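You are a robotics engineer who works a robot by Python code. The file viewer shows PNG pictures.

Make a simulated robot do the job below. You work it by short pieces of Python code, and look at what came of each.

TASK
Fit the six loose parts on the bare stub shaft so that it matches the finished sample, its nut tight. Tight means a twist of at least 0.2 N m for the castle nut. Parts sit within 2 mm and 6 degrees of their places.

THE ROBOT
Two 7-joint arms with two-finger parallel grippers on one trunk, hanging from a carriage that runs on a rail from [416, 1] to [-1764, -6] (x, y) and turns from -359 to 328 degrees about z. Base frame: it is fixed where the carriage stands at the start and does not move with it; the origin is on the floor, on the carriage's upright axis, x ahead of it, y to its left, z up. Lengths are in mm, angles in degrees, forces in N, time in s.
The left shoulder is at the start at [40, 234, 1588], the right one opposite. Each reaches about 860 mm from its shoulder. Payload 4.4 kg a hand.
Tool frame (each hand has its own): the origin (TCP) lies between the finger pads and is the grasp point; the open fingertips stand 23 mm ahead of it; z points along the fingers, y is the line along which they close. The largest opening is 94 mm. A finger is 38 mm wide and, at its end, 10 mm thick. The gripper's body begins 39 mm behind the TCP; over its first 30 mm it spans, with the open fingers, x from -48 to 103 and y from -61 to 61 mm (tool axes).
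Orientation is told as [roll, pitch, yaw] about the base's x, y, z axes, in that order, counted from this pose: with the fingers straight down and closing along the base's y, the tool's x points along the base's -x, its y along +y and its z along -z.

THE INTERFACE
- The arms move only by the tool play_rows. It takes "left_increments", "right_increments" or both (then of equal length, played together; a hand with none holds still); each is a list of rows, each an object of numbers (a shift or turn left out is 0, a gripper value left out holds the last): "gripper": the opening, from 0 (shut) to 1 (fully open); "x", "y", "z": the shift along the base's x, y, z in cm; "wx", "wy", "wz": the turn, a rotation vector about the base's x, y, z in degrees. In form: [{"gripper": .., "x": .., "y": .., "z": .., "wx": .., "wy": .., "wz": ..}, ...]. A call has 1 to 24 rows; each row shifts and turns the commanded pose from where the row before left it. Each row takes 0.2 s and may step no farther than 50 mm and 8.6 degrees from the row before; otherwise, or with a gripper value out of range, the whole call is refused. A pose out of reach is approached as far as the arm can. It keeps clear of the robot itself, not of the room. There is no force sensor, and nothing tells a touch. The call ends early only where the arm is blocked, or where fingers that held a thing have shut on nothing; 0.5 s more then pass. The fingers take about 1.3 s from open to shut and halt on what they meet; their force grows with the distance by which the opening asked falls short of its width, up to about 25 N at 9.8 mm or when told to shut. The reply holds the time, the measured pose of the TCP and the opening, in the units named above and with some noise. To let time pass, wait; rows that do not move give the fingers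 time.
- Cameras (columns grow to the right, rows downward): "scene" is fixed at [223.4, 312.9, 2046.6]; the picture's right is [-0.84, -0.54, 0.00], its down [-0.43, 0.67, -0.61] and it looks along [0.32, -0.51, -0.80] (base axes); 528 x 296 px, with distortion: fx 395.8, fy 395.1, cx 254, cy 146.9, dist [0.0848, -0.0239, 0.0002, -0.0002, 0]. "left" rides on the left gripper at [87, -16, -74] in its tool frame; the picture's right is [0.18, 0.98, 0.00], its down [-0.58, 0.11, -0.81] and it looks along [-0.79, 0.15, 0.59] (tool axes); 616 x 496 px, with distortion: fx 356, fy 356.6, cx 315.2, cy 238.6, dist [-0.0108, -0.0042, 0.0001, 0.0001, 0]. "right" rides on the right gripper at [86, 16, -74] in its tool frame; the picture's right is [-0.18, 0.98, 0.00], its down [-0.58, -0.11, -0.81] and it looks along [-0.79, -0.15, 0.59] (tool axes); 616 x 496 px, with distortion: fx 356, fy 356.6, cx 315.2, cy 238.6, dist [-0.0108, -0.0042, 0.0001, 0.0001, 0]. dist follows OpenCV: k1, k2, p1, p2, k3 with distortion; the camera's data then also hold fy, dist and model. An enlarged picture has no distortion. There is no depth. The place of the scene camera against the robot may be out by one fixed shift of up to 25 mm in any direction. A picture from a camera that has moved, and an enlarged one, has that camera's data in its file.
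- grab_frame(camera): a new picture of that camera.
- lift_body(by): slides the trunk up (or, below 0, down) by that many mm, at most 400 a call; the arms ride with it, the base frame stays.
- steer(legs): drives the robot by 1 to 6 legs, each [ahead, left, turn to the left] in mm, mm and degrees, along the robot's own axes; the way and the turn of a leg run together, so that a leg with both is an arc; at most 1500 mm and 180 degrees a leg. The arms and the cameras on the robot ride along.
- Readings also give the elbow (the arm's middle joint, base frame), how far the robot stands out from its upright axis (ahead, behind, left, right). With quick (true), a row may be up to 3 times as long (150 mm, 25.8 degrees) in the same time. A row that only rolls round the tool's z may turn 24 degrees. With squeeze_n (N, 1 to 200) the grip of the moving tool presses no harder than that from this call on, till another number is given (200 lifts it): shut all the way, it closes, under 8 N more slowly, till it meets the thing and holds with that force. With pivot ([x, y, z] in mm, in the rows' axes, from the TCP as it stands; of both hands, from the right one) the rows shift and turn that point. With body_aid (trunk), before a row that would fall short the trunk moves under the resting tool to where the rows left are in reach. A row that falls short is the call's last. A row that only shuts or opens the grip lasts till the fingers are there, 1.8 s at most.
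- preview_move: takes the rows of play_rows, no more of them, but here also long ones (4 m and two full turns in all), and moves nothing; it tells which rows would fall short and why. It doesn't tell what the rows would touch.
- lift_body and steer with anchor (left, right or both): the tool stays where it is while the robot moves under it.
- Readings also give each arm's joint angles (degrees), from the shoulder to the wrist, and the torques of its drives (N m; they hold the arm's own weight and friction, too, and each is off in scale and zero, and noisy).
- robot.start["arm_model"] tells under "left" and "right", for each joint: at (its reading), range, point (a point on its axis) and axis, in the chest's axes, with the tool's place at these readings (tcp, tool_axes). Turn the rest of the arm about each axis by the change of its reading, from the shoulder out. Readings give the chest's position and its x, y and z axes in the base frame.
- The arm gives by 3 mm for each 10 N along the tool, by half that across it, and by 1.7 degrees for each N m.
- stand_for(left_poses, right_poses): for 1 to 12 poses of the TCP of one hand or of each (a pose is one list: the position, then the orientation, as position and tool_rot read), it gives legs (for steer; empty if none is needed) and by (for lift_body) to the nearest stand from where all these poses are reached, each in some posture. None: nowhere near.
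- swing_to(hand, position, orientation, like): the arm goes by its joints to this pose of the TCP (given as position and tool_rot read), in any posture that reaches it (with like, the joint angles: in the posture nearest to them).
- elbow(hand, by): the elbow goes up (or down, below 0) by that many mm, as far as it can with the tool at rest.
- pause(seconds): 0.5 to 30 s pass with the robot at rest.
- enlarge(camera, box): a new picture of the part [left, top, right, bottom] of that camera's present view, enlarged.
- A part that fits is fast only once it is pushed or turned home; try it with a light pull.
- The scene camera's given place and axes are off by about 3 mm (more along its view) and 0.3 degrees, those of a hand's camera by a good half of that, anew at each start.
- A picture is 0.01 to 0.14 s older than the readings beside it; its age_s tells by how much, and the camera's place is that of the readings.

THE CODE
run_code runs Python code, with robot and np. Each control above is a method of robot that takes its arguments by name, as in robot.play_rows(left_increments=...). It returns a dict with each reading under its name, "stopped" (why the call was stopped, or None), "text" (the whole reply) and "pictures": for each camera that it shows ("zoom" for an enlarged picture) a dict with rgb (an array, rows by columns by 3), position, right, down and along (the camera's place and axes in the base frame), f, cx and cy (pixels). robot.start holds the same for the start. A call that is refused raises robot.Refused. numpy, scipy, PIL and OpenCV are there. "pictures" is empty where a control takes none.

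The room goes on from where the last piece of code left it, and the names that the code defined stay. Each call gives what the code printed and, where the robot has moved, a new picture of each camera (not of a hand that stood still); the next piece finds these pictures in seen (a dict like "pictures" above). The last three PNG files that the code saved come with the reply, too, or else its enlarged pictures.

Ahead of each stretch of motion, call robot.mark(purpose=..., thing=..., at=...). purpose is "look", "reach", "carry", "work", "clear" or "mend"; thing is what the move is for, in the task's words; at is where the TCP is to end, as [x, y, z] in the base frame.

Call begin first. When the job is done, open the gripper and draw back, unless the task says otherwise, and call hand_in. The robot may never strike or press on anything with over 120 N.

Request:
begin()

```text
The code runs in /workdir/runs/start0.
t: 0.0
left_position: [447.3, -41.4, 1188.0]
left_tool_rot: [0.0, 0.0, 0.0]
left_opening: 93.8
left_joint angles: [44.2, 7.4, -69.2, 88.5, 43.7, -98.2, 68.9]
left_joint torques: [15.38, -5.3, 9.73, 4.57, 0.09, -0.16, -0.07]
left_elbow: [309.8, 252.9, 1325.9]
right_position: [340.5, -491.1, 1274.6]
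right_tool_rot: [0.0, 0.0, 0.0]
right_opening: 93.8
right_joint angles: [-26.9, 89.1, 0.8, 116.5, 76.9, -67.3, 28.9]
right_joint torques: [8.99, 15.16, 8.5, 1.89, 0.13, -0.15, -0.05]
right_elbow: [66.1, -608.7, 1571.4]
trunk travel left (down, up): [-725.0, 45.0]
robot x, y, heading: [0.0, 2.3, -0.0]
stands out: [497.0, 94.0, 324.0, 677.0]
chest position: [0.1, 0.1, 1587.5]
chest axes: [[1.0, 0.0, 0.0], [0.0, 1.0, 0.0], [0.0, 0.0, 1.0]]
at 0 s; pictures: scene, right, left
```

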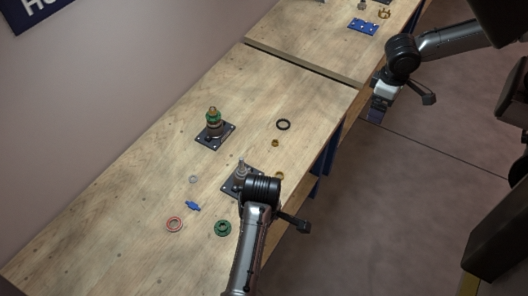

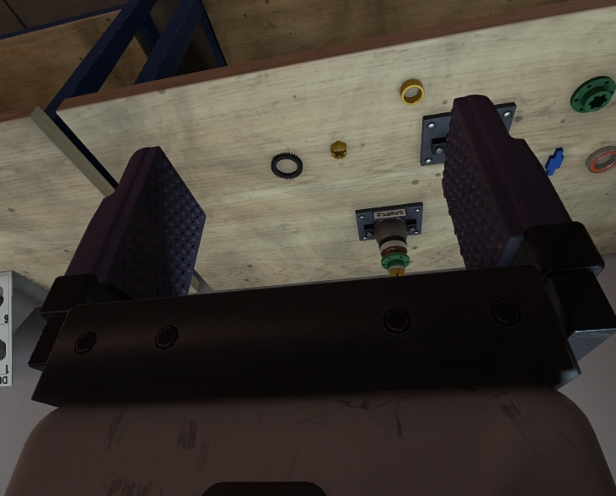

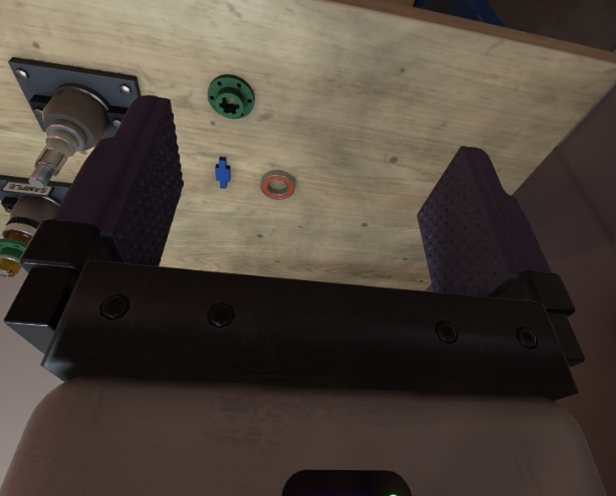

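```python
import numpy as np, cv2
from PIL import Image
print(robot.start.keys())
print(robot.start['arm_model'])
for c,p in robot.start['pictures'].items():
    print(c,{k:v for k,v in p.items() if k!='rgb'})
r=robot.enlarge(camera='scene',box=[150,90,320,250])
print({k:v for k,v in r['pictures']['zoom'].items() if k!='rgb'}, r['pictures']['zoom']['rgb'].shape)
r=robot.enlarge(camera='scene',box=[185,95,245,155])
r=robot.enlarge(camera='right',box=[345,190,445,290])
```

```text
dict_keys(['stopped', 'text', 't', 'left_position', 'left_tool_rot', 'left_opening', 'left_joint angles', 'left_joint torques', 'left_elbow', 'right_position', 'right_tool_rot', 'right_opening', 'right_joint angles', 'right_joint torques', 'right_elbow', 'trunk travel left (down, up)', 'robot x, y, heading', 'stands out', 'chest position', 'chest axes', 'pictures', 'arm_model'])
{'left': {'at': [44.19, 7.4, -69.21, 88.51, 43.75, -98.19, 68.9], 'range': [[-66.0, 170.0], [-23.0, 147.0], [-147.0, 147.0], [2.0, 144.0], [-164.0, 164.0], [-115.0, 115.0], [-172.0, 172.0]], 'point': [[40.0, 161.4, 0.0], [40.0, 234.4, 0.0], [117.7, 248.8, -79.9], [309.4, 253.6, -261.2], [367.9, 162.2, -268.8], [446.8, -42.2, -237.2], [446.8, -42.2, -292.2]], 'axis': [[0.0, -1.0, 0.0], [0.7171, 0.0, 0.697], [-0.6912, -0.1288, 0.7111], [-0.6385, -0.352, -0.6844], [-0.3564, 0.9234, -0.1425], [-0.9329, -0.3601, 0.0], [0.0, 0.0, 1.0]], 'slides': [False, False, False, False, False, False, False], 'tcp': [446.8, -42.2, -399.2], 'tool_axes': [[-1.0, -0.0001, 0.0], [-0.0001, 1.0, 0.0], [0.0, 0.0, -1.0]]}, 'right': {'at': [-26.87, 89.09, 0.83, 116.49, 76.92, -67.27, 28.95], 'range': [[-66.0, 170.0], [-23.0, 147.0], [-147.0, 147.0], [2.0, 144.0], [-164.0, 164.0], [-115.0, 115.0], [-172.0, 172.0]], 'point': [[40.0, -161.4, 0.0], [40.0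, -234.3, 0.0], [39.2, -346.7, -1.6], [65.4, -608.8, -19.0], [161.8, -590.4, -65.8], [340.5, -491.7, -151.3], [340.5, -491.7, -206.3]], 'axis': [[0.0, -1.0, 0.0], [-0.8921, 0.0, 0.4519], [-0.0072, -0.9999, -0.0142], [0.4388, -0.016, 0.8984], [0.8074, 0.4458, -0.3864], [0.4835, -0.8754, 0.0003], [0.0, -0.0003, -1.0]], 'slides': [False, False, False, False, False, False, False], 'tcp': [340.5, -491.7, -313.3], 'tool_axes': [[-1.0, 0.0007, 0.0], [0.0007, 1.0, -0.0003], [0.0, -0.0003, -1.0]]}}
scene {'position': array([ 223.4,  312.9, 2046.6]), 'right': array([-0.8448, -0.5351,  0.    ]), 'down': array([-0.4256,  0.6719, -0.6062]), 'along': array([ 0.3244, -0.5121, -0.7953]), 'f': 395.8, 'cx': 254.0, 'cy': 146.9, 'fy': 395.1, 'dist': array([ 0.0848, -0.0239,  0.0002, -0.0002,  0.    ]), 'model': 'radial', 'age_s': 0.124}
right {'position': array([ 254.2, -475.2, 1349.8]), 'right': array([1.844e-01, 9.829e-01, 2.000e-04]), 'down': array([ 0.5811, -0.1092,  0.8064]), 'along': array([ 0.7926, -0.1487, -0.5913]), 'f': 356.0, 'cx': 315.2, 'cy': 238.6, 'fy': 356.6, 'dist': array([-0.0108, -0.0042,  0.0001,  0.0001,  0.    ]), 'model': 'radial', 'age_s': 0.094}
left {'position': array([ 360.6,  -57.6, 1262.6]), 'right': array([-1.834e-01,  9.830e-01,  5.000e-04]), 'down': array([0.5818, 0.1081, 0.8062]), 'along': array([ 0.7924,  0.1481, -0.5917]), 'f': 356.0, 'cx': 315.2, 'cy': 238.6, 'fy': 356.6, 'dist': array([-0.0108, -0.0042,  0.0001,  0.0001,  0.    ]), 'model': 'radial', 'age_s': 0.097}
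{'position': array([ 223.4,  312.9, 2046.6]), 'right': array([-0.8448, -0.5351,  0.    ]), 'down': array([-0.4256,  0.6719, -0.6062]), 'along': array([ 0.3244, -0.5121, -0.7953]), 'f': 734.6, 'cx': 298.7, 'cy': 105.5, 'age_s': 0.124} (296, 528, 3)
at 0 s; pictures: 002_zoom.png, 003_zoom.png, 004_zoom.png
```

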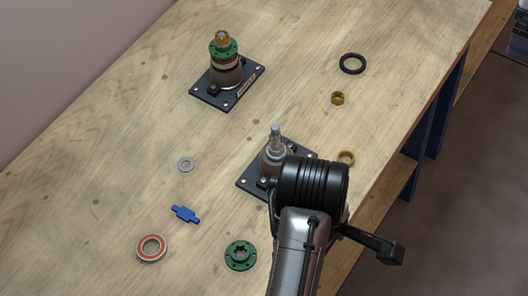

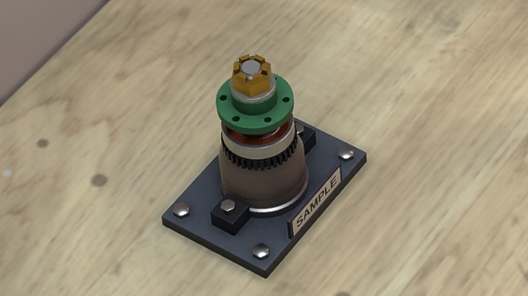

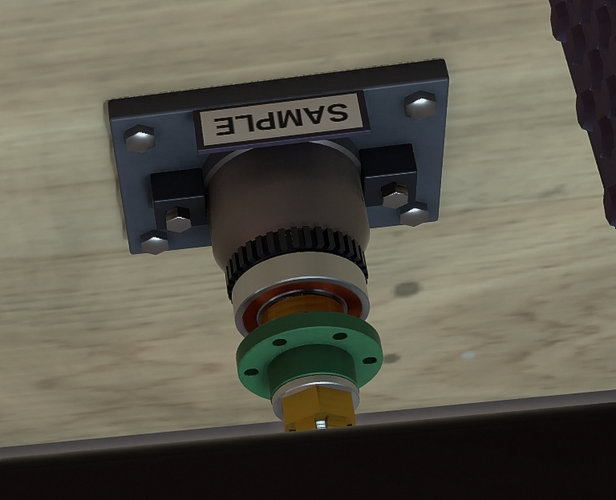

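```python
Z={}
def zoom(cam,box,name=None):
    r=robot.enlarge(camera=cam,box=[int(round(b)) for b in box])
    p=r['pictures']['zoom']
    if name: Z[name]=p
    return p
def save(ims,fn,cols=2,scale=1):
    ims=[i['rgb'] if isinstance(i,dict) else i for i in ims]
    if scale!=1: ims=[cv2.resize(i,None,fx=scale,fy=scale,interpolation=cv2.INTER_CUBIC) for i in ims]
    h=max(i.shape[0] for i in ims); w=max(i.shape[1] for i in ims)
    rows=(len(ims)+cols-1)//cols
    out=np.zeros((rows*h,cols*w,3),np.uint8)
    for k,i in enumerate(ims):
        out[(k//cols)*h:(k//cols)*h+i.shape[0],(k%cols)*w:(k%cols)*w+i.shape[1]]=i
    Image.fromarray(out).save(fn)
def zc(cam,u,v,s,name=None):
    if cam=='scene': return zoom(cam,[u-s*528/296,v-s,u+s*528/296,v+s],name)
    return zoom(cam,[u-s*616/496,v-s,u+s*616/496,v+s],name)
a=[zc('scene',214,125,24,'s_sample'),zc('scene',241,172,24,'s_shaft'),zc('scene',280,134,24,'s_ringnut'),zc('scene',280,176,24,'s_spacer'),zc('scene',193,193,24,'s_washer'),zc('scene',198,226,24,'s_bh')]
save(a,'a.png',2,1.5)
b=[zc('left',62,135,62,'l_shaft'),zc('left',232,97,41,'l_hub'),zc('left',255,180,41,'l_bear'),zc('left',51,232,50,'l_sample')]
save(b,'b.png')
c=[zc('right',310,158,41,'r_ringnut'),zc('right',412,92,41,'r_spacer'),zc('right',392,240,41,'r_sample'),zc('right',565,125,50,'r_hub')]
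save(c,'c.png')
```

```text
Traceback (most recent call last):
  File "code2", line 22, in <module>
    b=[zc('left',62,135,62,'l_shaft'),zc('left',232,97,41,'l_hub'),zc('left',255,180,41,'l_bear'),zc('left',51,232,50,'l_sample')]
       ~~^^^^^^^^^^^^^^^^^^^^^^^^^^^^
  File "code2", line 19, in zc
    return zoom(cam,[u-s*616/496,v-s,u+s*616/496,v+s],name)
  File "code2", line 4, in zoom
    r=robot.enlarge(camera=cam,box=[int(round(b)) for b in box])
Refused: -15 is not a number from 0 to 616
at 0 s; pictures: a.png
```

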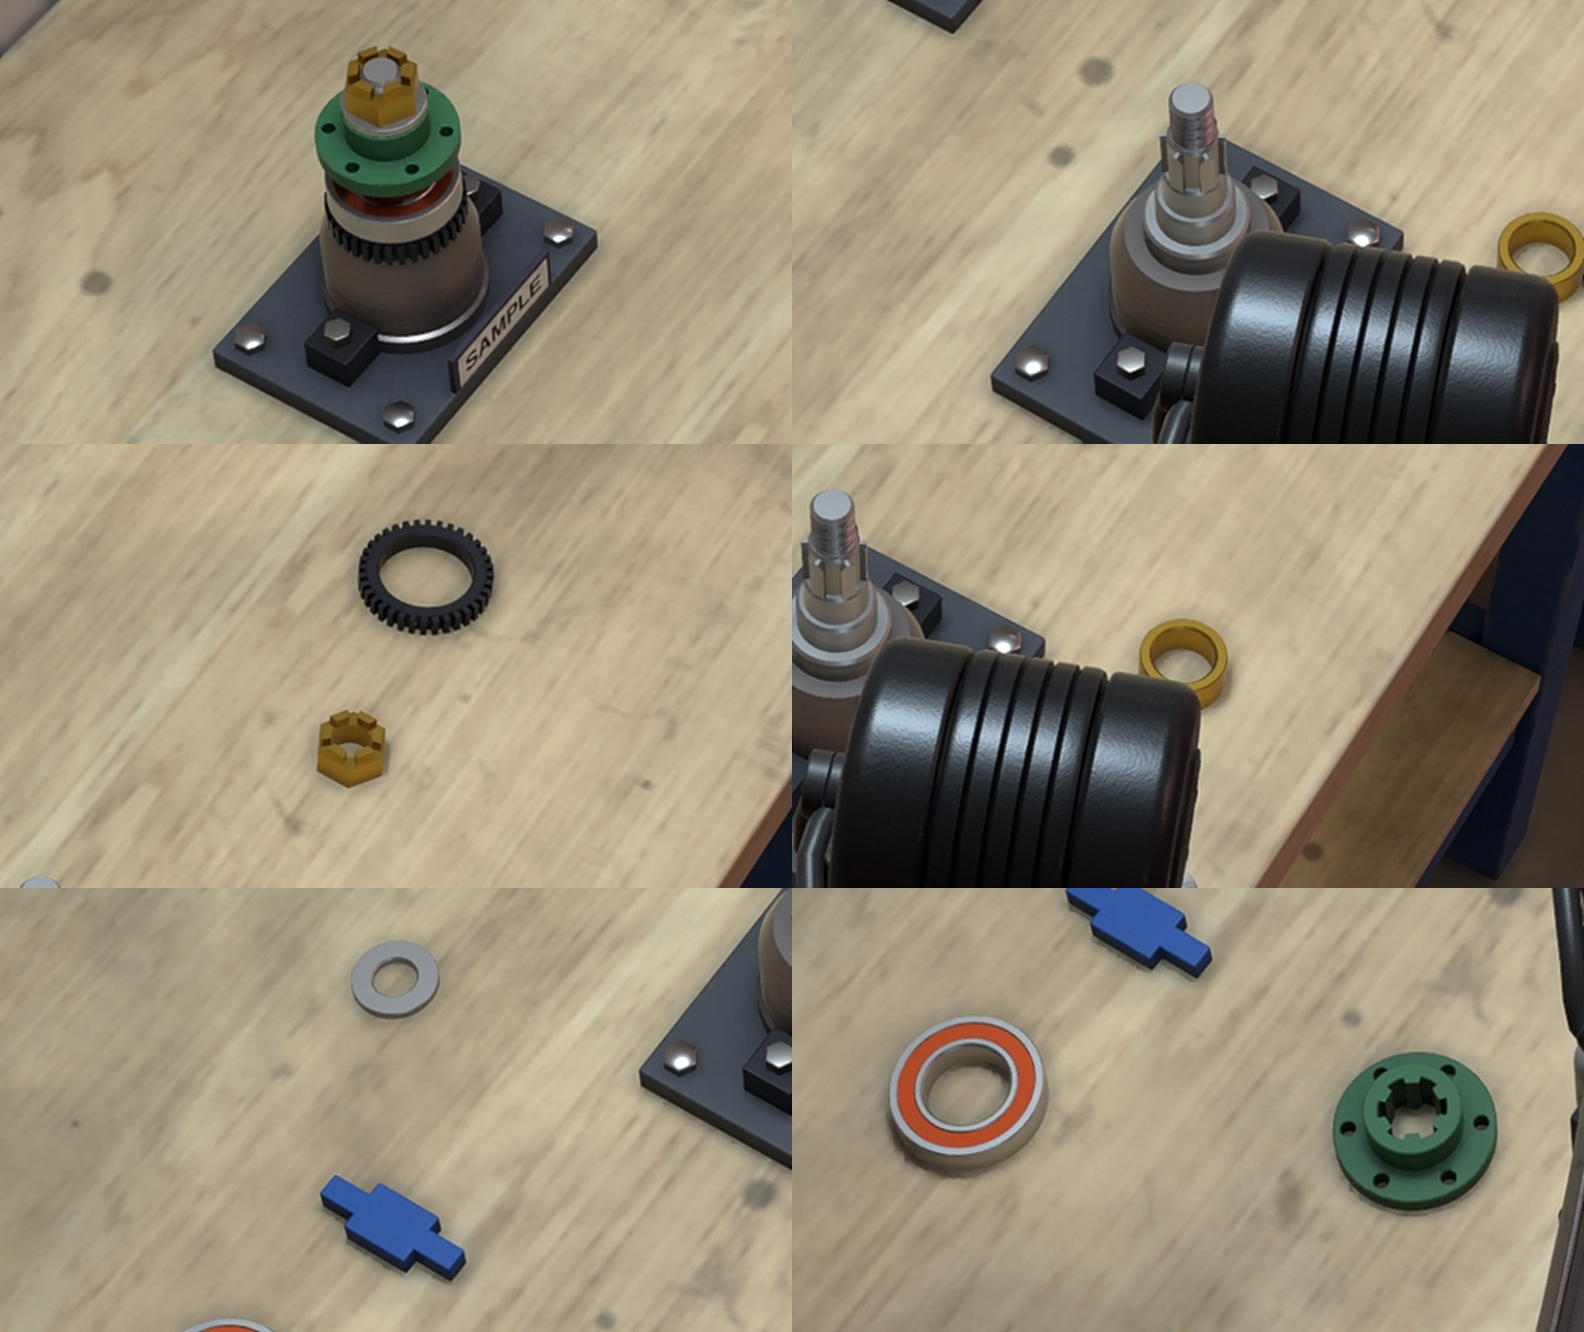

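```python
def zc(cam,u,v,s,name=None):
    W,H=(528,296) if cam=='scene' else (616,496)
    sx=s*W/H
    u=min(max(u,sx),W-sx); v=min(max(v,s),H-s)
    return zoom(cam,[max(0,u-sx),max(0,v-s),min(W,u+sx),min(H,v+s)],name)
b=[zc('left',62,135,62,'l_shaft'),zc('left',232,97,41,'l_hub'),zc('left',255,180,41,'l_bear'),zc('left',51,232,50,'l_sample')]
save(b,'b.png',2,1.3)
c=[zc('right',310,158,41,'r_ringnut'),zc('right',412,92,41,'r_spacer'),zc('right',392,240,41,'r_sample'),zc('right',565,125,55,'r_hub')]
save(c,'c.png',2,1.3)
```

```text
at 0 s; pictures: b.png, c.png
```

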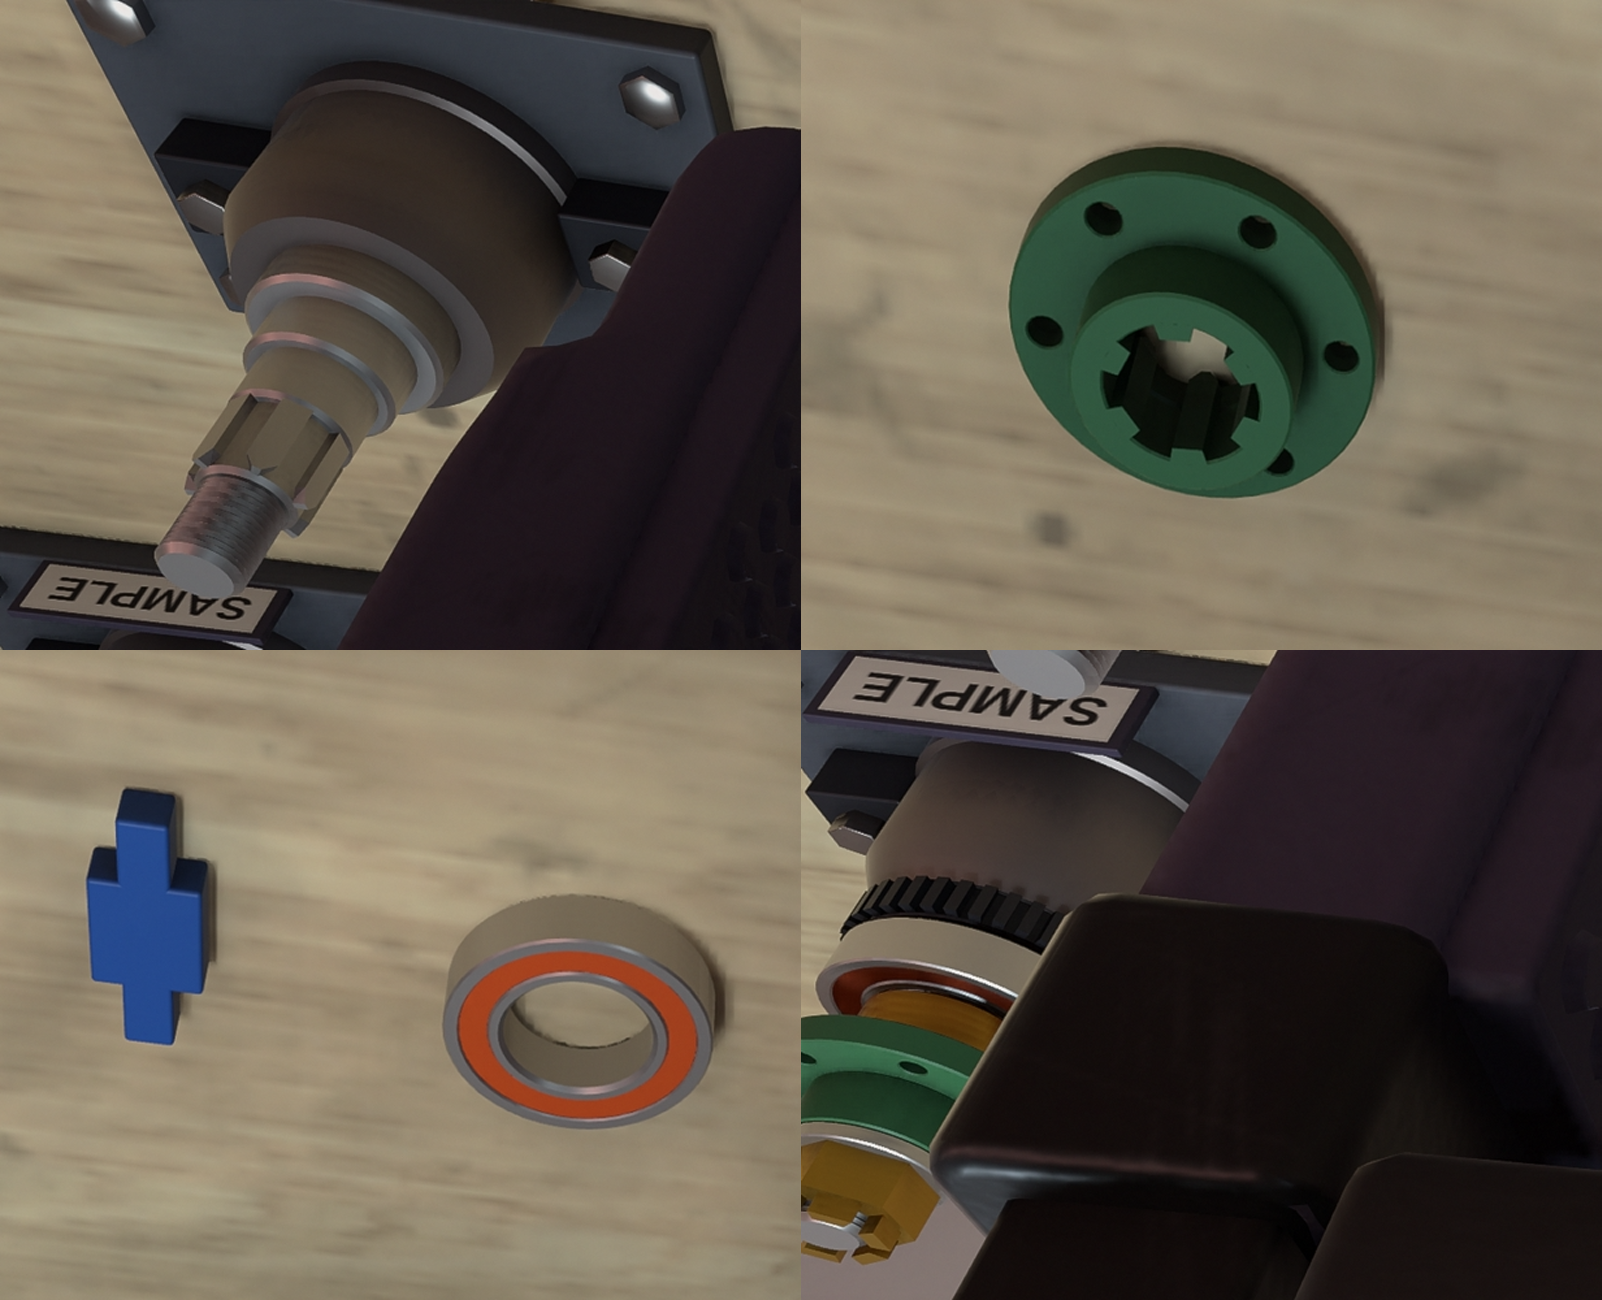

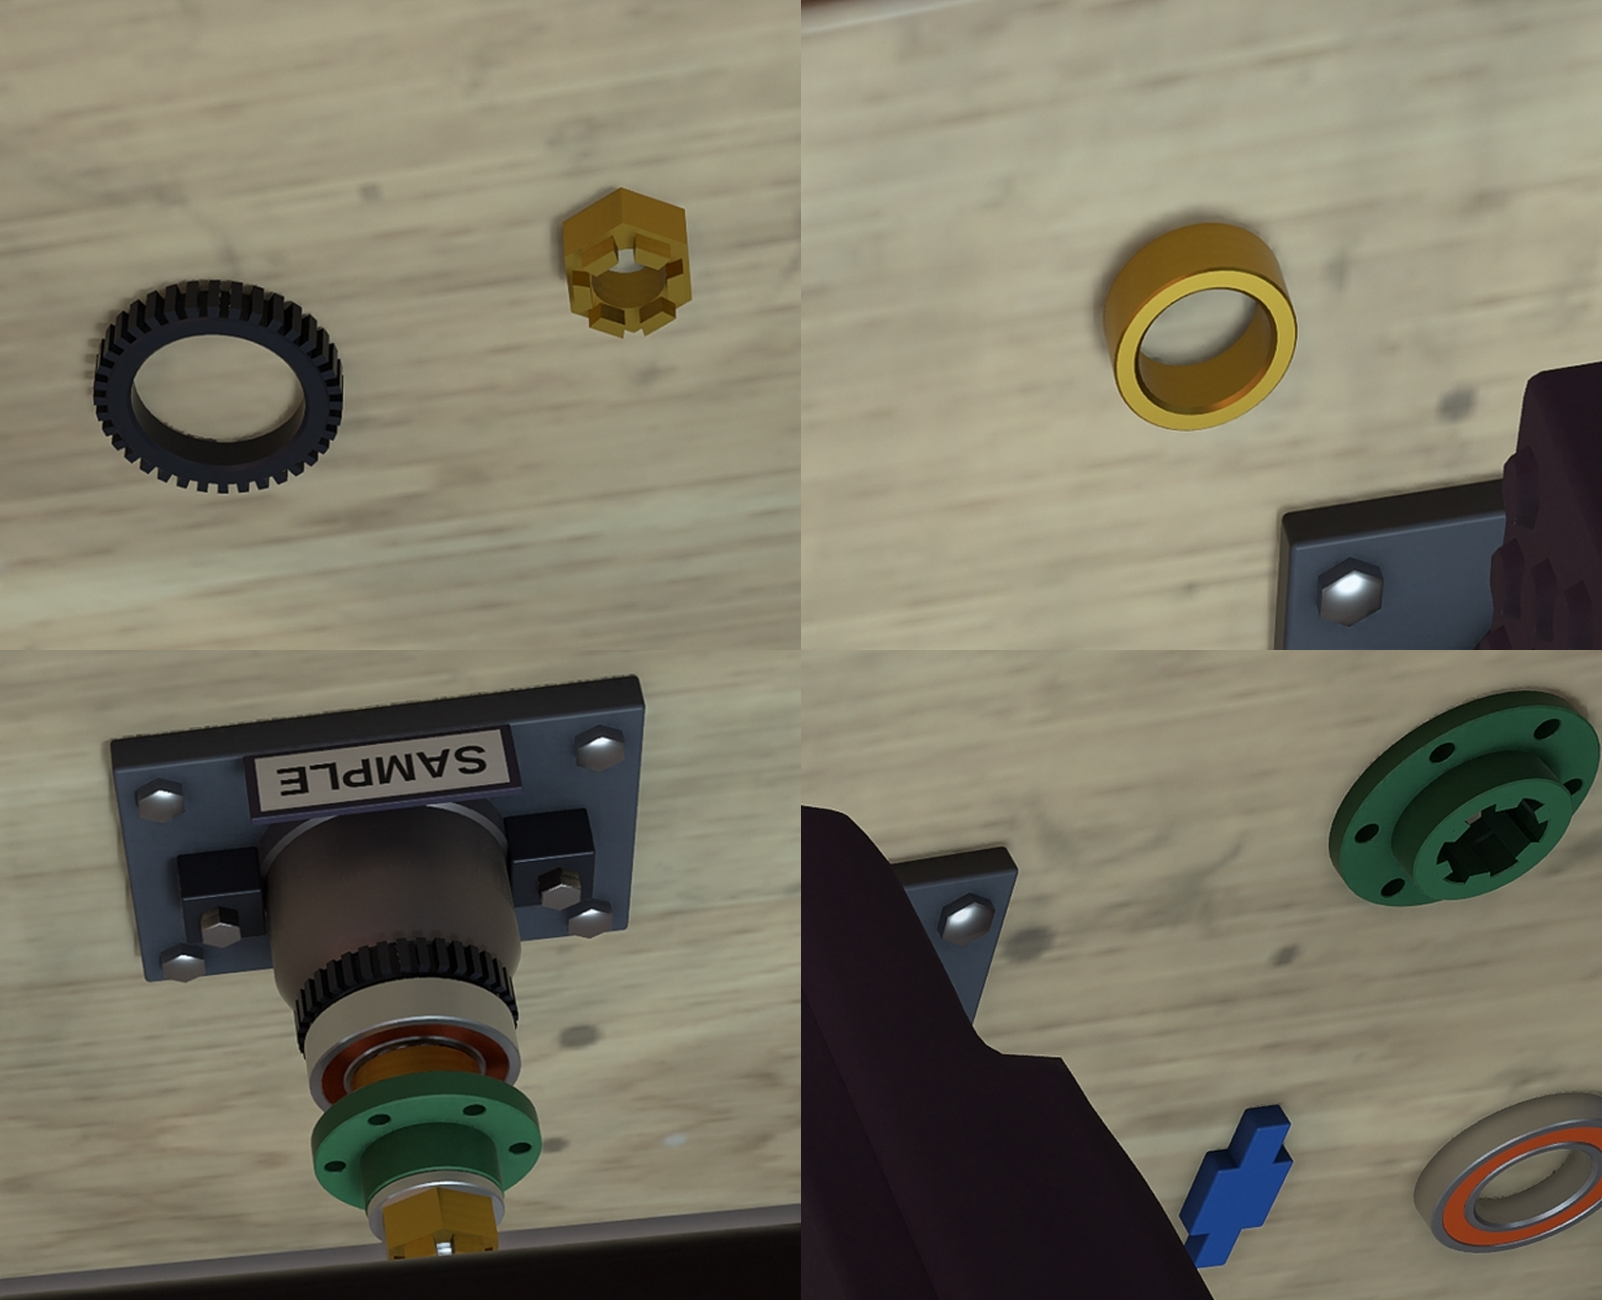

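```python
from scipy.spatial.transform import Rotation as Rot
from scipy.optimize import least_squares
np.set_printoptions(precision=2,suppress=True,linewidth=160)
def Rm(p):
    R=np.array([p['right'],p['down'],p['along']],float)
    U,S,Vt=np.linalg.svd(R); return U@Vt
def ray(p,u,v):
    x=(u-p['cx'])/p['f']; y=(v-p['cy'])/p.get('fy',p['f'])
    if 'dist' in p:
        K=np.array([[p['f'],0,p['cx']],[0,p['fy'],p['cy']],[0,0,1]])
        x,y=cv2.undistortPoints(np.array([[[u,v]]],float),K,np.array(p['dist']))[0,0]
    d=Rm(p).T@np.array([x,y,1]); return np.array(p['position'],float),d/np.linalg.norm(d)
def proj(p,P):
    P=np.atleast_2d(P); q=(P-p['position'])@Rm(p).T
    x=q[:,0]/q[:,2]; y=q[:,1]/q[:,2]
    if 'dist' in p:
        k1,k2,p1,p2,k3=p['dist']; r2=x*x+y*y; g=1+k1*r2+k2*r2*r2
        x,y=x*g+2*p1*x*y+p2*(r2+2*x*x), y*g+p1*(r2+2*y*y)+2*p2*x*y
    return np.c_[p['cx']+p['f']*x,p['cy']+p.get('fy',p['f'])*y]
def tri(obs):
    A=np.zeros((3,3));b=np.zeros(3);rs=[]
    for p,u,v in obs:
        o,d=ray(p,u,v);M=np.eye(3)-np.outer(d,d);A+=M;b+=M@o;rs.append((o,M))
    X=np.linalg.solve(A,b)
    return X,np.array([np.linalg.norm(M@(X-o)) for o,M in rs])
def onz(p,u,v,z):
    o,d=ray(p,u,v); return o+d*(z-o[2])/d[2]
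O={'hub':[(Z['l_hub'],(1181-801)/1.3,390/1.3),(Z['r_hub'],(1495-801)/1.3,(838-650)/1.3),(Z['s_bh'],(1412-792)/1.5,(1108-888)/1.5)],
'bear':[(Z['l_bear'],578/1.3,(1033-650)/1.3),(Z['r_hub'],(1537-801)/1.3,(1184-650)/1.3),(Z['s_bh'],(966-792)/1.5,(1085-888)/1.5)],
'spacer':[(Z['r_spacer'],(1206-801)/1.3,350/1.3),(Z['s_spacer'],(1183-792)/1.5,(656-444)/1.5)],
'ring':[(Z['r_ringnut'],218/1.3,400/1.3),(Z['s_ringnut'],426/1.5,(570-444)/1.5)],
'nut':[(Z['r_ringnut'],628/1.3,295/1.3),(Z['s_ringnut'],353/1.5,(735-444)/1.5)],
'shaft':[(Z['l_shaft'],195/1.3,574/1.3),(Z['s_shaft'],(1191-792)/1.5,99/1.5)],
'boltL':[(Z['l_shaft'],650/1.3,100/1.3),(Z['r_hub'],(966-801)/1.3,(922-650)/1.3)],
'boltR':[(Z['l_shaft'],115/1.3,20/1.3),(Z['r_spacer'],(1350-801)/1.3,596/1.3),(Z['s_shaft'],(1363-792)/1.5,234/1.5)],
}
for k,o in O.items():
    print(k,tri(o), tri(o[:2]) if len(o)>2 else '')
for k in Z: print(k,Z[k]['f'],Z[k]['cx'],Z[k]['cy'],Z[k]['rgb'].shape,Z[k]['position'],Z[k]['along']*1000)
```

```text
hub (array([ 622.12, -116.53,  878.63]), array([4.57, 4.43, 6.56])) (array([ 630.47, -114.5 ,  872.53]), array([0.12, 0.12]))
bear (array([761.31, -43.97, 869.97]), array([3.17, 4.28, 5.18])) (array([770.68, -41.46, 864.34]), array([0.23, 0.23]))
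spacer (array([ 563.82, -387.82,  874.75]), array([5.11, 5.11])) 
ring (array([ 669.29, -602.88,  874.  ]), array([3.21, 3.21])) 
nut (array([ 649.75, -506.93,  879.61]), array([4.63, 4.63])) 
shaft (array([ 654.43, -286.34, 1013.71]), array([3.87, 3.87])) 
boltL (array([ 637.61, -239.94,  864.76]), array([0.31, 0.31])) 
boltR (array([ 629.98, -355.52,  870.43]), array([6.41, 4.12, 7.82])) (array([ 639.3 , -356.19,  863.78]), array([0.09, 0.09]))
s_sample 2437.4 509.3 282.9 (296, 528, 3) [ 223.4  312.9 2046.6] [ 324.4 -512.1 -795.3]
s_shaft 2432.7 343.7 -6.1 (296, 528, 3) [ 223.4  312.9 2046.6] [ 324.4 -512.1 -795.3]
s_ringnut 2435.1 104.6 227.4 (296, 528, 3) [ 223.4  312.9 2046.6] [ 324.4 -512.1 -795.3]
s_spacer 2435.1 104.6 -31.1 (296, 528, 3) [ 223.4  312.9 2046.6] [ 324.4 -512.1 -795.3]
s_washer 2440.3 637.9 -135.6 (296, 528, 3) [ 223.4  312.9 2046.6] [ 324.4 -512.1 -795.3]
s_bh 2446.7 607.9 -338.7 (296, 528, 3) [ 223.4  312.9 2046.6] [ 324.4 -512.1 -795.3]
l_shaft 1382.3 1243.7 657.1 (500, 616, 3) [ 360.6  -57.6 1262.6] [ 792.4  148.1 -591.7]
l_hub 2136.0 809.4 1101.7 (500, 616, 3) [ 360.6  -57.6 1262.6] [ 792.4  148.1 -591.7]
l_bear 2144.9 671.3 603.1 (500, 616, 3) [ 360.6  -57.6 1262.6] [ 792.4  148.1 -591.7]
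l_sample 1723.6 1545.0 282.6 (500, 616, 3) [ 360.6  -57.6 1262.6] [ 792.4  148.1 -591.7]
r_ringnut 2146.6 339.5 736.1 (500, 616, 3) [ 254.2 -475.2 1349.8] [ 792.6 -148.7 -591.3]
r_spacer 2132.5 -274.7 1130.7 (500, 616, 3) [ 254.2 -475.2 1349.8] [ 792.6 -148.7 -591.3]
r_sample 2146.6 -155.9 241.7 (500, 616, 3) [ 254.2 -475.2 1349.8] [ 792.6 -148.7 -591.3]
r_hub 1557.2 -718.8 752.0 (500, 616, 3) [ 254.2 -475.2 1349.8] [ 792.6 -148.7 -591.3]
at 0 s; pictures: none, as the robot has not moved
```

```python
def mosaic(cam,box,k):
    # undistorted k-times picture of a part of the present view, from enlargements
    W,H=(528,296) if cam=='scene' else (616,496)
    g=robot.grab_frame(camera=cam); p0=g['pictures'][cam]
    l,t,r,b=box; f=p0['f']*k; cx=(p0['cx']-l)*k; cy=(p0['cy']-t)*k
    w,h=int((r-l)*k),int((b-t)*k)
    acc=np.zeros((h,w,3),np.float32); wt=np.zeros((h,w),np.float32)
    tw,th=W/k,H/k
    nx=max(1,int(np.ceil((r-l-tw)/(tw*0.85)))+1); ny=max(1,int(np.ceil((b-t-th)/(th*0.85)))+1)
    ps=[p0]
    for u in (np.linspace(l+tw/2,r-tw/2,nx) if nx>1 else [(l+r)/2]):
        for v in (np.linspace(t+th/2,b-th/2,ny) if ny>1 else [(t+b)/2]):
            p=zc(cam,u,v,th/2); ps.append(p)
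            s=f/p['f']; M=np.array([[s,0,cx-s*p['cx']],[0,s,cy-s*p['cy']]])
            hh,ww=p['rgb'].shape[:2]
            m=np.minimum.outer(np.minimum(np.arange(hh),np.arange(hh)[::-1]),np.minimum(np.arange(ww),np.arange(ww)[::-1])).astype(np.float32); m=np.clip(m-1,0,30)
            mw=cv2.warpAffine(m,M,(w,h))
            acc+=cv2.warpAffine(p['rgb'].astype(np.float32),M,(w,h),flags=cv2.INTER_CUBIC)*mw[...,None]; wt+=mw
    out={'rgb':np.clip(acc/np.maximum(wt,1e-6)[...,None],0,255).astype(np.uint8),'f':f,'cx':cx,'cy':cy,'cam':cam}
    for key in ['position','right','down','along']: out[key]=np.mean([p[key] for p in ps],0)
    out['n']=len(ps); out['sd']=np.std([p['position'] for p in ps],0)
    return out
g=robot.grab_frame(camera='left'); print(g.keys(), g['text'])
M={}
M['s0']=mosaic('scene',[130,70,330,260],6)
M['l0']=mosaic('left',[0,0,616,330],4)
M['r0']=mosaic('right',[0,0,616,330],4)
for k in M: print(k,M[k]['n'],M[k]['sd'],M[k]['rgb'].shape)
gz=zc('scene',400,88,45,'s_grip')
im=(255*(gz['rgb']/255.)**0.55).astype(np.uint8)
save([im],'a.png',1,2.5)
save([M['s0']],'b.png',1)
```

```text
dict_keys(['stopped', 'text', 'taken', 'pictures']) taken
s0 16 [0. 0. 0.] (1140, 1200, 3)
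l0 16 [0. 0. 0.] (1320, 2464, 3)
r0 16 [0. 0. 0.] (1320, 2464, 3)
at 0 s; pictures: a.png, b.png
```

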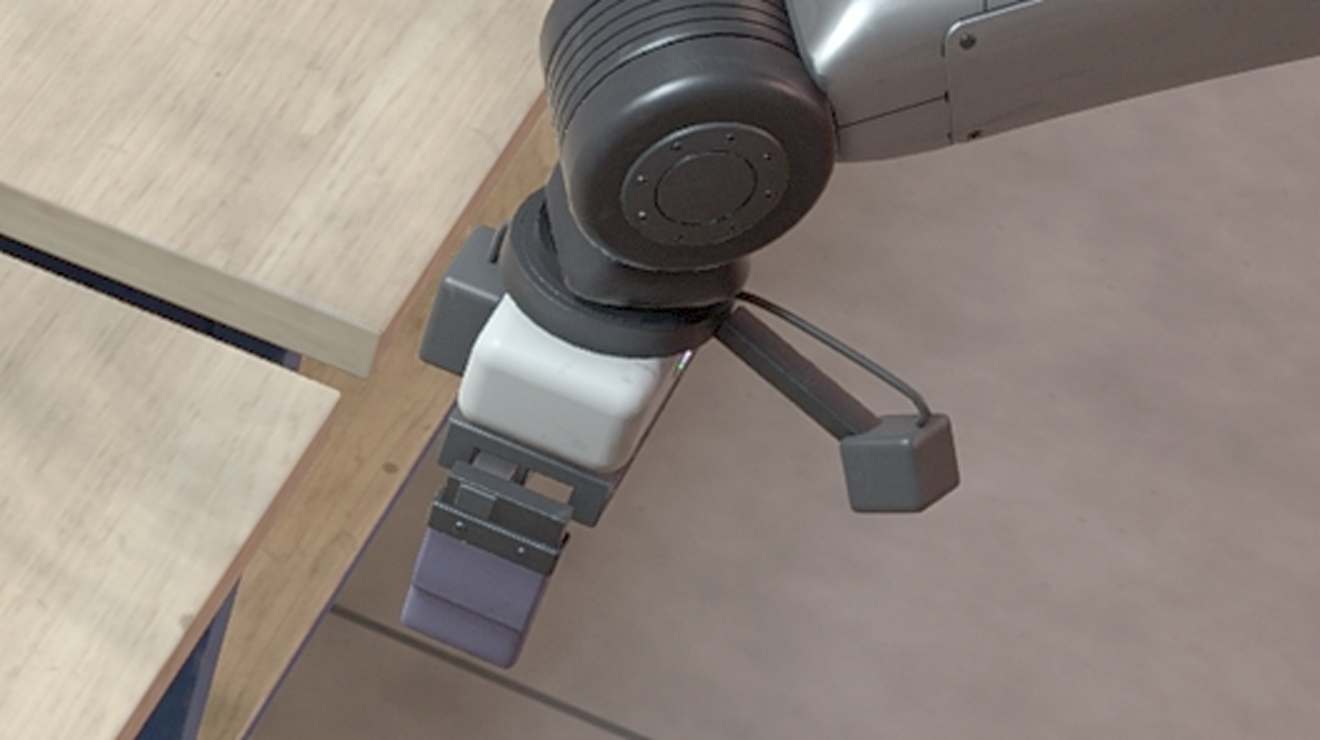

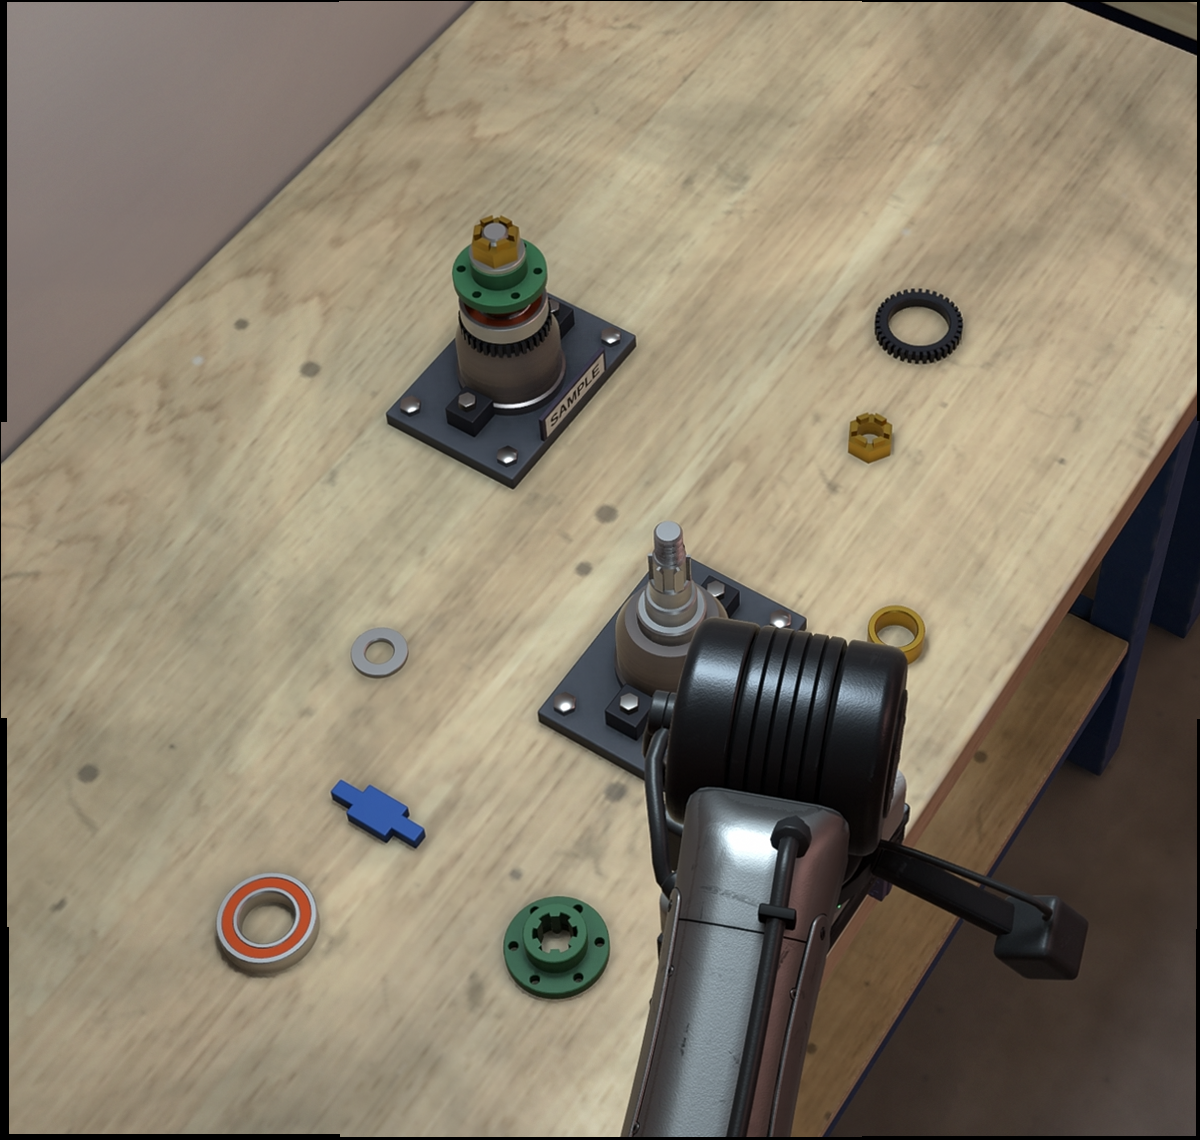

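```python
def rectify(p,z,x0,x1,y0,y1,res):
    xs=np.arange(x0,x1,res); ys=np.arange(y0,y1,res)
    X,Y=np.meshgrid(xs,ys)   # col -> x, row -> y
    uv=proj(p,np.c_[X.ravel(),Y.ravel(),np.full(X.size,z)]).astype(np.float32)
    return cv2.remap(p['rgb'],uv[:,0].reshape(X.shape),uv[:,1].reshape(X.shape),cv2.INTER_CUBIC)
def tablemask(im):
    f=cv2.GaussianBlur(im,(0,0),1).astype(float); r,g,b=f[...,0],f[...,1],f[...,2]
    m=(g>75)&(r/(g+1)>0.95)&(r/(g+1)<1.28)&(b/(g+1)>0.62)&(b/(g+1)<0.93)
    return cv2.erode(m.astype(np.uint8),np.ones((9,9),np.uint8))
def bp(im,s1=1.2,s2=8):
    g=np.log(im.astype(np.float32).mean(2)+5); return cv2.GaussianBlur(g,(0,0),s1)-cv2.GaussianBlur(g,(0,0),s2)
def match(pa,pb,z,reg,res=0.6,half=32,srch=14,step=40,thr=0.75):
    A=rectify(pa,z,*reg,res);B=rectify(pb,z,*reg,res)
    ma,mb=tablemask(A),tablemask(B);a,b=bp(A),bp(B);out=[]
    for i in range(half+srch,a.shape[0]-half-srch,step):
        for j in range(half+srch,a.shape[1]-half-srch,step):
            if not ma[i-half-6:i+half+6,j-half-6:j+half+6].all() or not mb[i-half-6:i+half+6,j-half-6:j+half+6].all(): continue
            c=cv2.matchTemplate(b[i-half-srch:i+half+srch+1,j-half-srch:j+half+srch+1],a[i-half:i+half+1,j-half:j+half+1],cv2.TM_CCOEFF_NORMED)
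            k,l=np.unravel_index(c.argmax(),c.shape)
            if c.max()<thr or k in(0,2*srch) or l in (0,2*srch): continue
            n=c[k-1:k+2,l-1:l+2]
            gv=np.array([(n[1,2]-n[1,0])/2,(n[2,1]-n[0,1])/2]);hxy=(n[2,2]-n[2,0]-n[0,2]+n[0,0])/4
            Hs=np.array([[n[1,2]+n[1,0]-2*n[1,1],hxy],[hxy,n[2,1]+n[0,1]-2*n[1,1]]])
            d=-np.linalg.solve(Hs,gv)
            if abs(d).max()>1.2: continue
            Pa=np.array([reg[0]+j*res,reg[2]+i*res,z]);Pb=Pa+np.array([(l-srch+d[0])*res,(k-srch+d[1])*res,0])
            out.append(np.r_[proj(pa,Pa)[0],proj(pb,Pb)[0],Pa[:2],Pb[:2]-Pa[:2],c.max()])
    return np.array(out)
def adj(p,dt,dr):
    q=dict(p);R=Rot.from_rotvec(np.radians(dr)).as_matrix()
    q['position']=p['position']+np.array(dt)
    for k in['right','down','along']: q[k]=R@p[k]
    return q
# first guess of the scene shift
pts=[(tri(O[k][:2])[0],O[k][2]) for k in ['hub','bear','boltR']]
f=lambda x:np.r_[np.concatenate([proj(adj(o[0],x,[0,0,0]),X)[0]-o[1:] for X,o in pts]),x/15]
s0=least_squares(f,np.zeros(3));print(s0.x,s0.fun)
reg=(470,1100,-800,250)
sc=adj(M['s0'],s0.x,[0,0,0])
mlr=match(M['l0'],M['r0'],850,reg);mls=match(M['l0'],sc,850,reg);mrs=match(M['r0'],sc,850,reg)
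for m in(mlr,mls,mrs): print(len(m),m[:,6:].mean(0) if len(m) else None,m[:,6:].std(0) if len(m) else None)
save([rectify(p,850,*reg,1.2) for p in (M['l0'],M['r0'],sc)],'a.png',3)
```

```text
[15.75  1.1  -5.98] [ 0.27  1.25  1.    0.4  -1.43 -1.84  1.05  0.07 -0.4 ]
12 [0.63 0.32 0.94] [0.83 1.1  0.05]
73 [-0.82 -0.3   0.97] [0.34 0.51 0.02]
246 [-1.06  3.76  0.98] [1.31 1.2  0.01]
at 0 s; pictures: a.png
```

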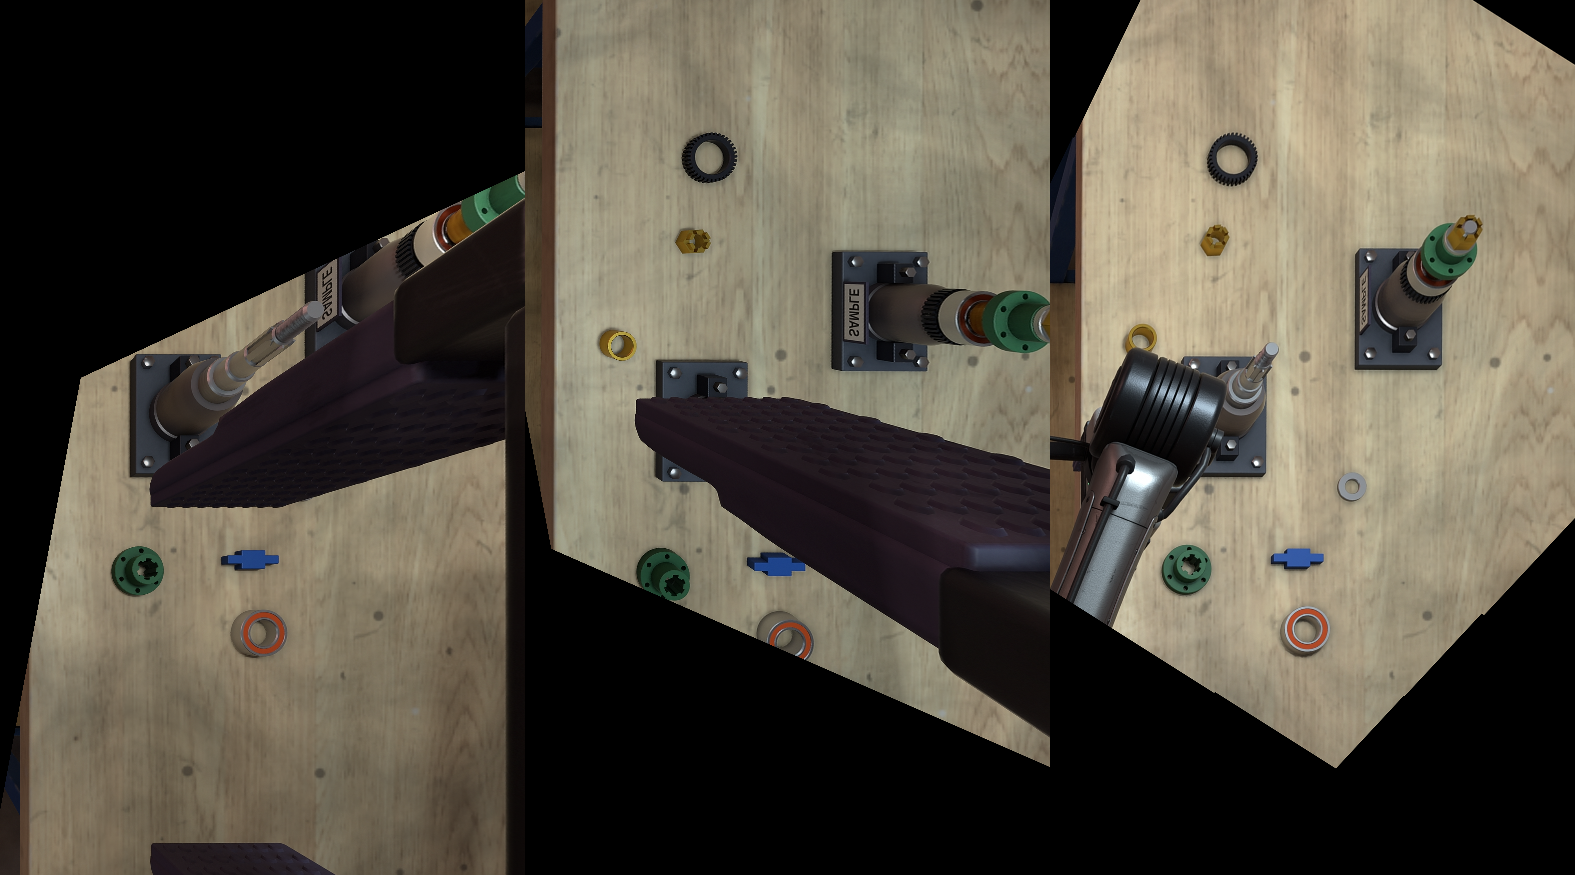

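```python
def onzv(p,uv,z):
    d=np.c_[(uv[:,0]-p['cx'])/p['f'],(uv[:,1]-p['cy'])/p['f'],np.ones(len(uv))]@Rm(p)
    return p['position']+d*((z-p['position'][2])/d[:,2])[:,None]
def cams(x): return adj(M['l0'],x[0:3],x[3:6]),adj(M['r0'],x[6:9],x[9:12]),adj(M['s0'],x[12:15],x[15:18])
def res(x,full=False):
    L,R,S=cams(x);z=x[18];o=[]
    for m,a,b in((mlr,L,R),(mls,L,S),(mrs,R,S)):
        o.append((onzv(a,m[:,:2],z)-onzv(b,m[:,2:4],z))[:,:2].ravel()/0.25)
    if full: return o
    return np.r_[np.concatenate(o),x[:18]/np.array([1.5]*3+[.2]*3+[1.5]*3+[.2]*3+[12]*3+[.25]*3)]
s=least_squares(res,np.r_[np.zeros(12),s0.x,0,0,0,850],loss='soft_l1')
print(s.x,[np.std(o)*.25 for o in res(s.x,True)], np.sqrt(np.diag(np.linalg.inv(s.jac.T@s.jac))))
L0,R0,S0=cams(s.x);X0=s.x.copy();ZT=s.x[18]
def fix0(p):
    if abs(p['position'][2]-2046.6)<1: return adj(p,X0[12:15],X0[15:18])
    if p['position'][1]>-200: return adj(p,X0[0:3],X0[3:6])
    return adj(p,X0[6:9],X0[9:12])
for k,o in O.items(): print(k,tri([(fix0(p),u,v) for p,u,v in o]))
print(onz(S0,379,650,ZT+3), onz(S0,495,232,1005))
```

```text
[ -0.58  -0.38   1.17   0.01  -0.02   0.09   0.42   0.3   -1.41  -0.07  -0.04  -0.08  13.67   5.36   8.06   0.08   0.04  -0.05 848.14] [np.float64(0.21713927323667864), np.float64(0.07524053297173412), np.float64(0.09725400555406143)] [1.27 1.49 1.62 0.03 0.03 0.12 1.25 1.49 1.63 0.01 0.02 0.12 1.83 3.09 4.03 0.03 0.02 0.12 2.76]
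hub (array([ 632.51, -114.87,  870.3 ]), array([0.11, 0.16, 0.24]))
bear (array([775.  , -40.71, 860.77]), array([0.23, 0.48, 0.45]))
spacer (array([ 576.5 , -388.31,  863.78]), array([0.24, 0.24]))
ring (array([ 687.23, -610.43,  857.52]), array([0.12, 0.12]))
nut (array([ 665.82, -510.86,  865.74]), array([0.72, 0.72]))
shaft (array([ 675.93, -298.14,  996.45]), array([0.14, 0.14]))
boltL (array([ 638.83, -240.85,  863.58]), array([0.05, 0.05]))
boltR (array([ 639.34, -357.11,  863.78]), array([0.87, 0.28, 0.66]))
[ 834.94 -217.12  851.14] [ 881.54 -421.72 1005.  ]
at 0 s; pictures: none, as the robot has not moved
```

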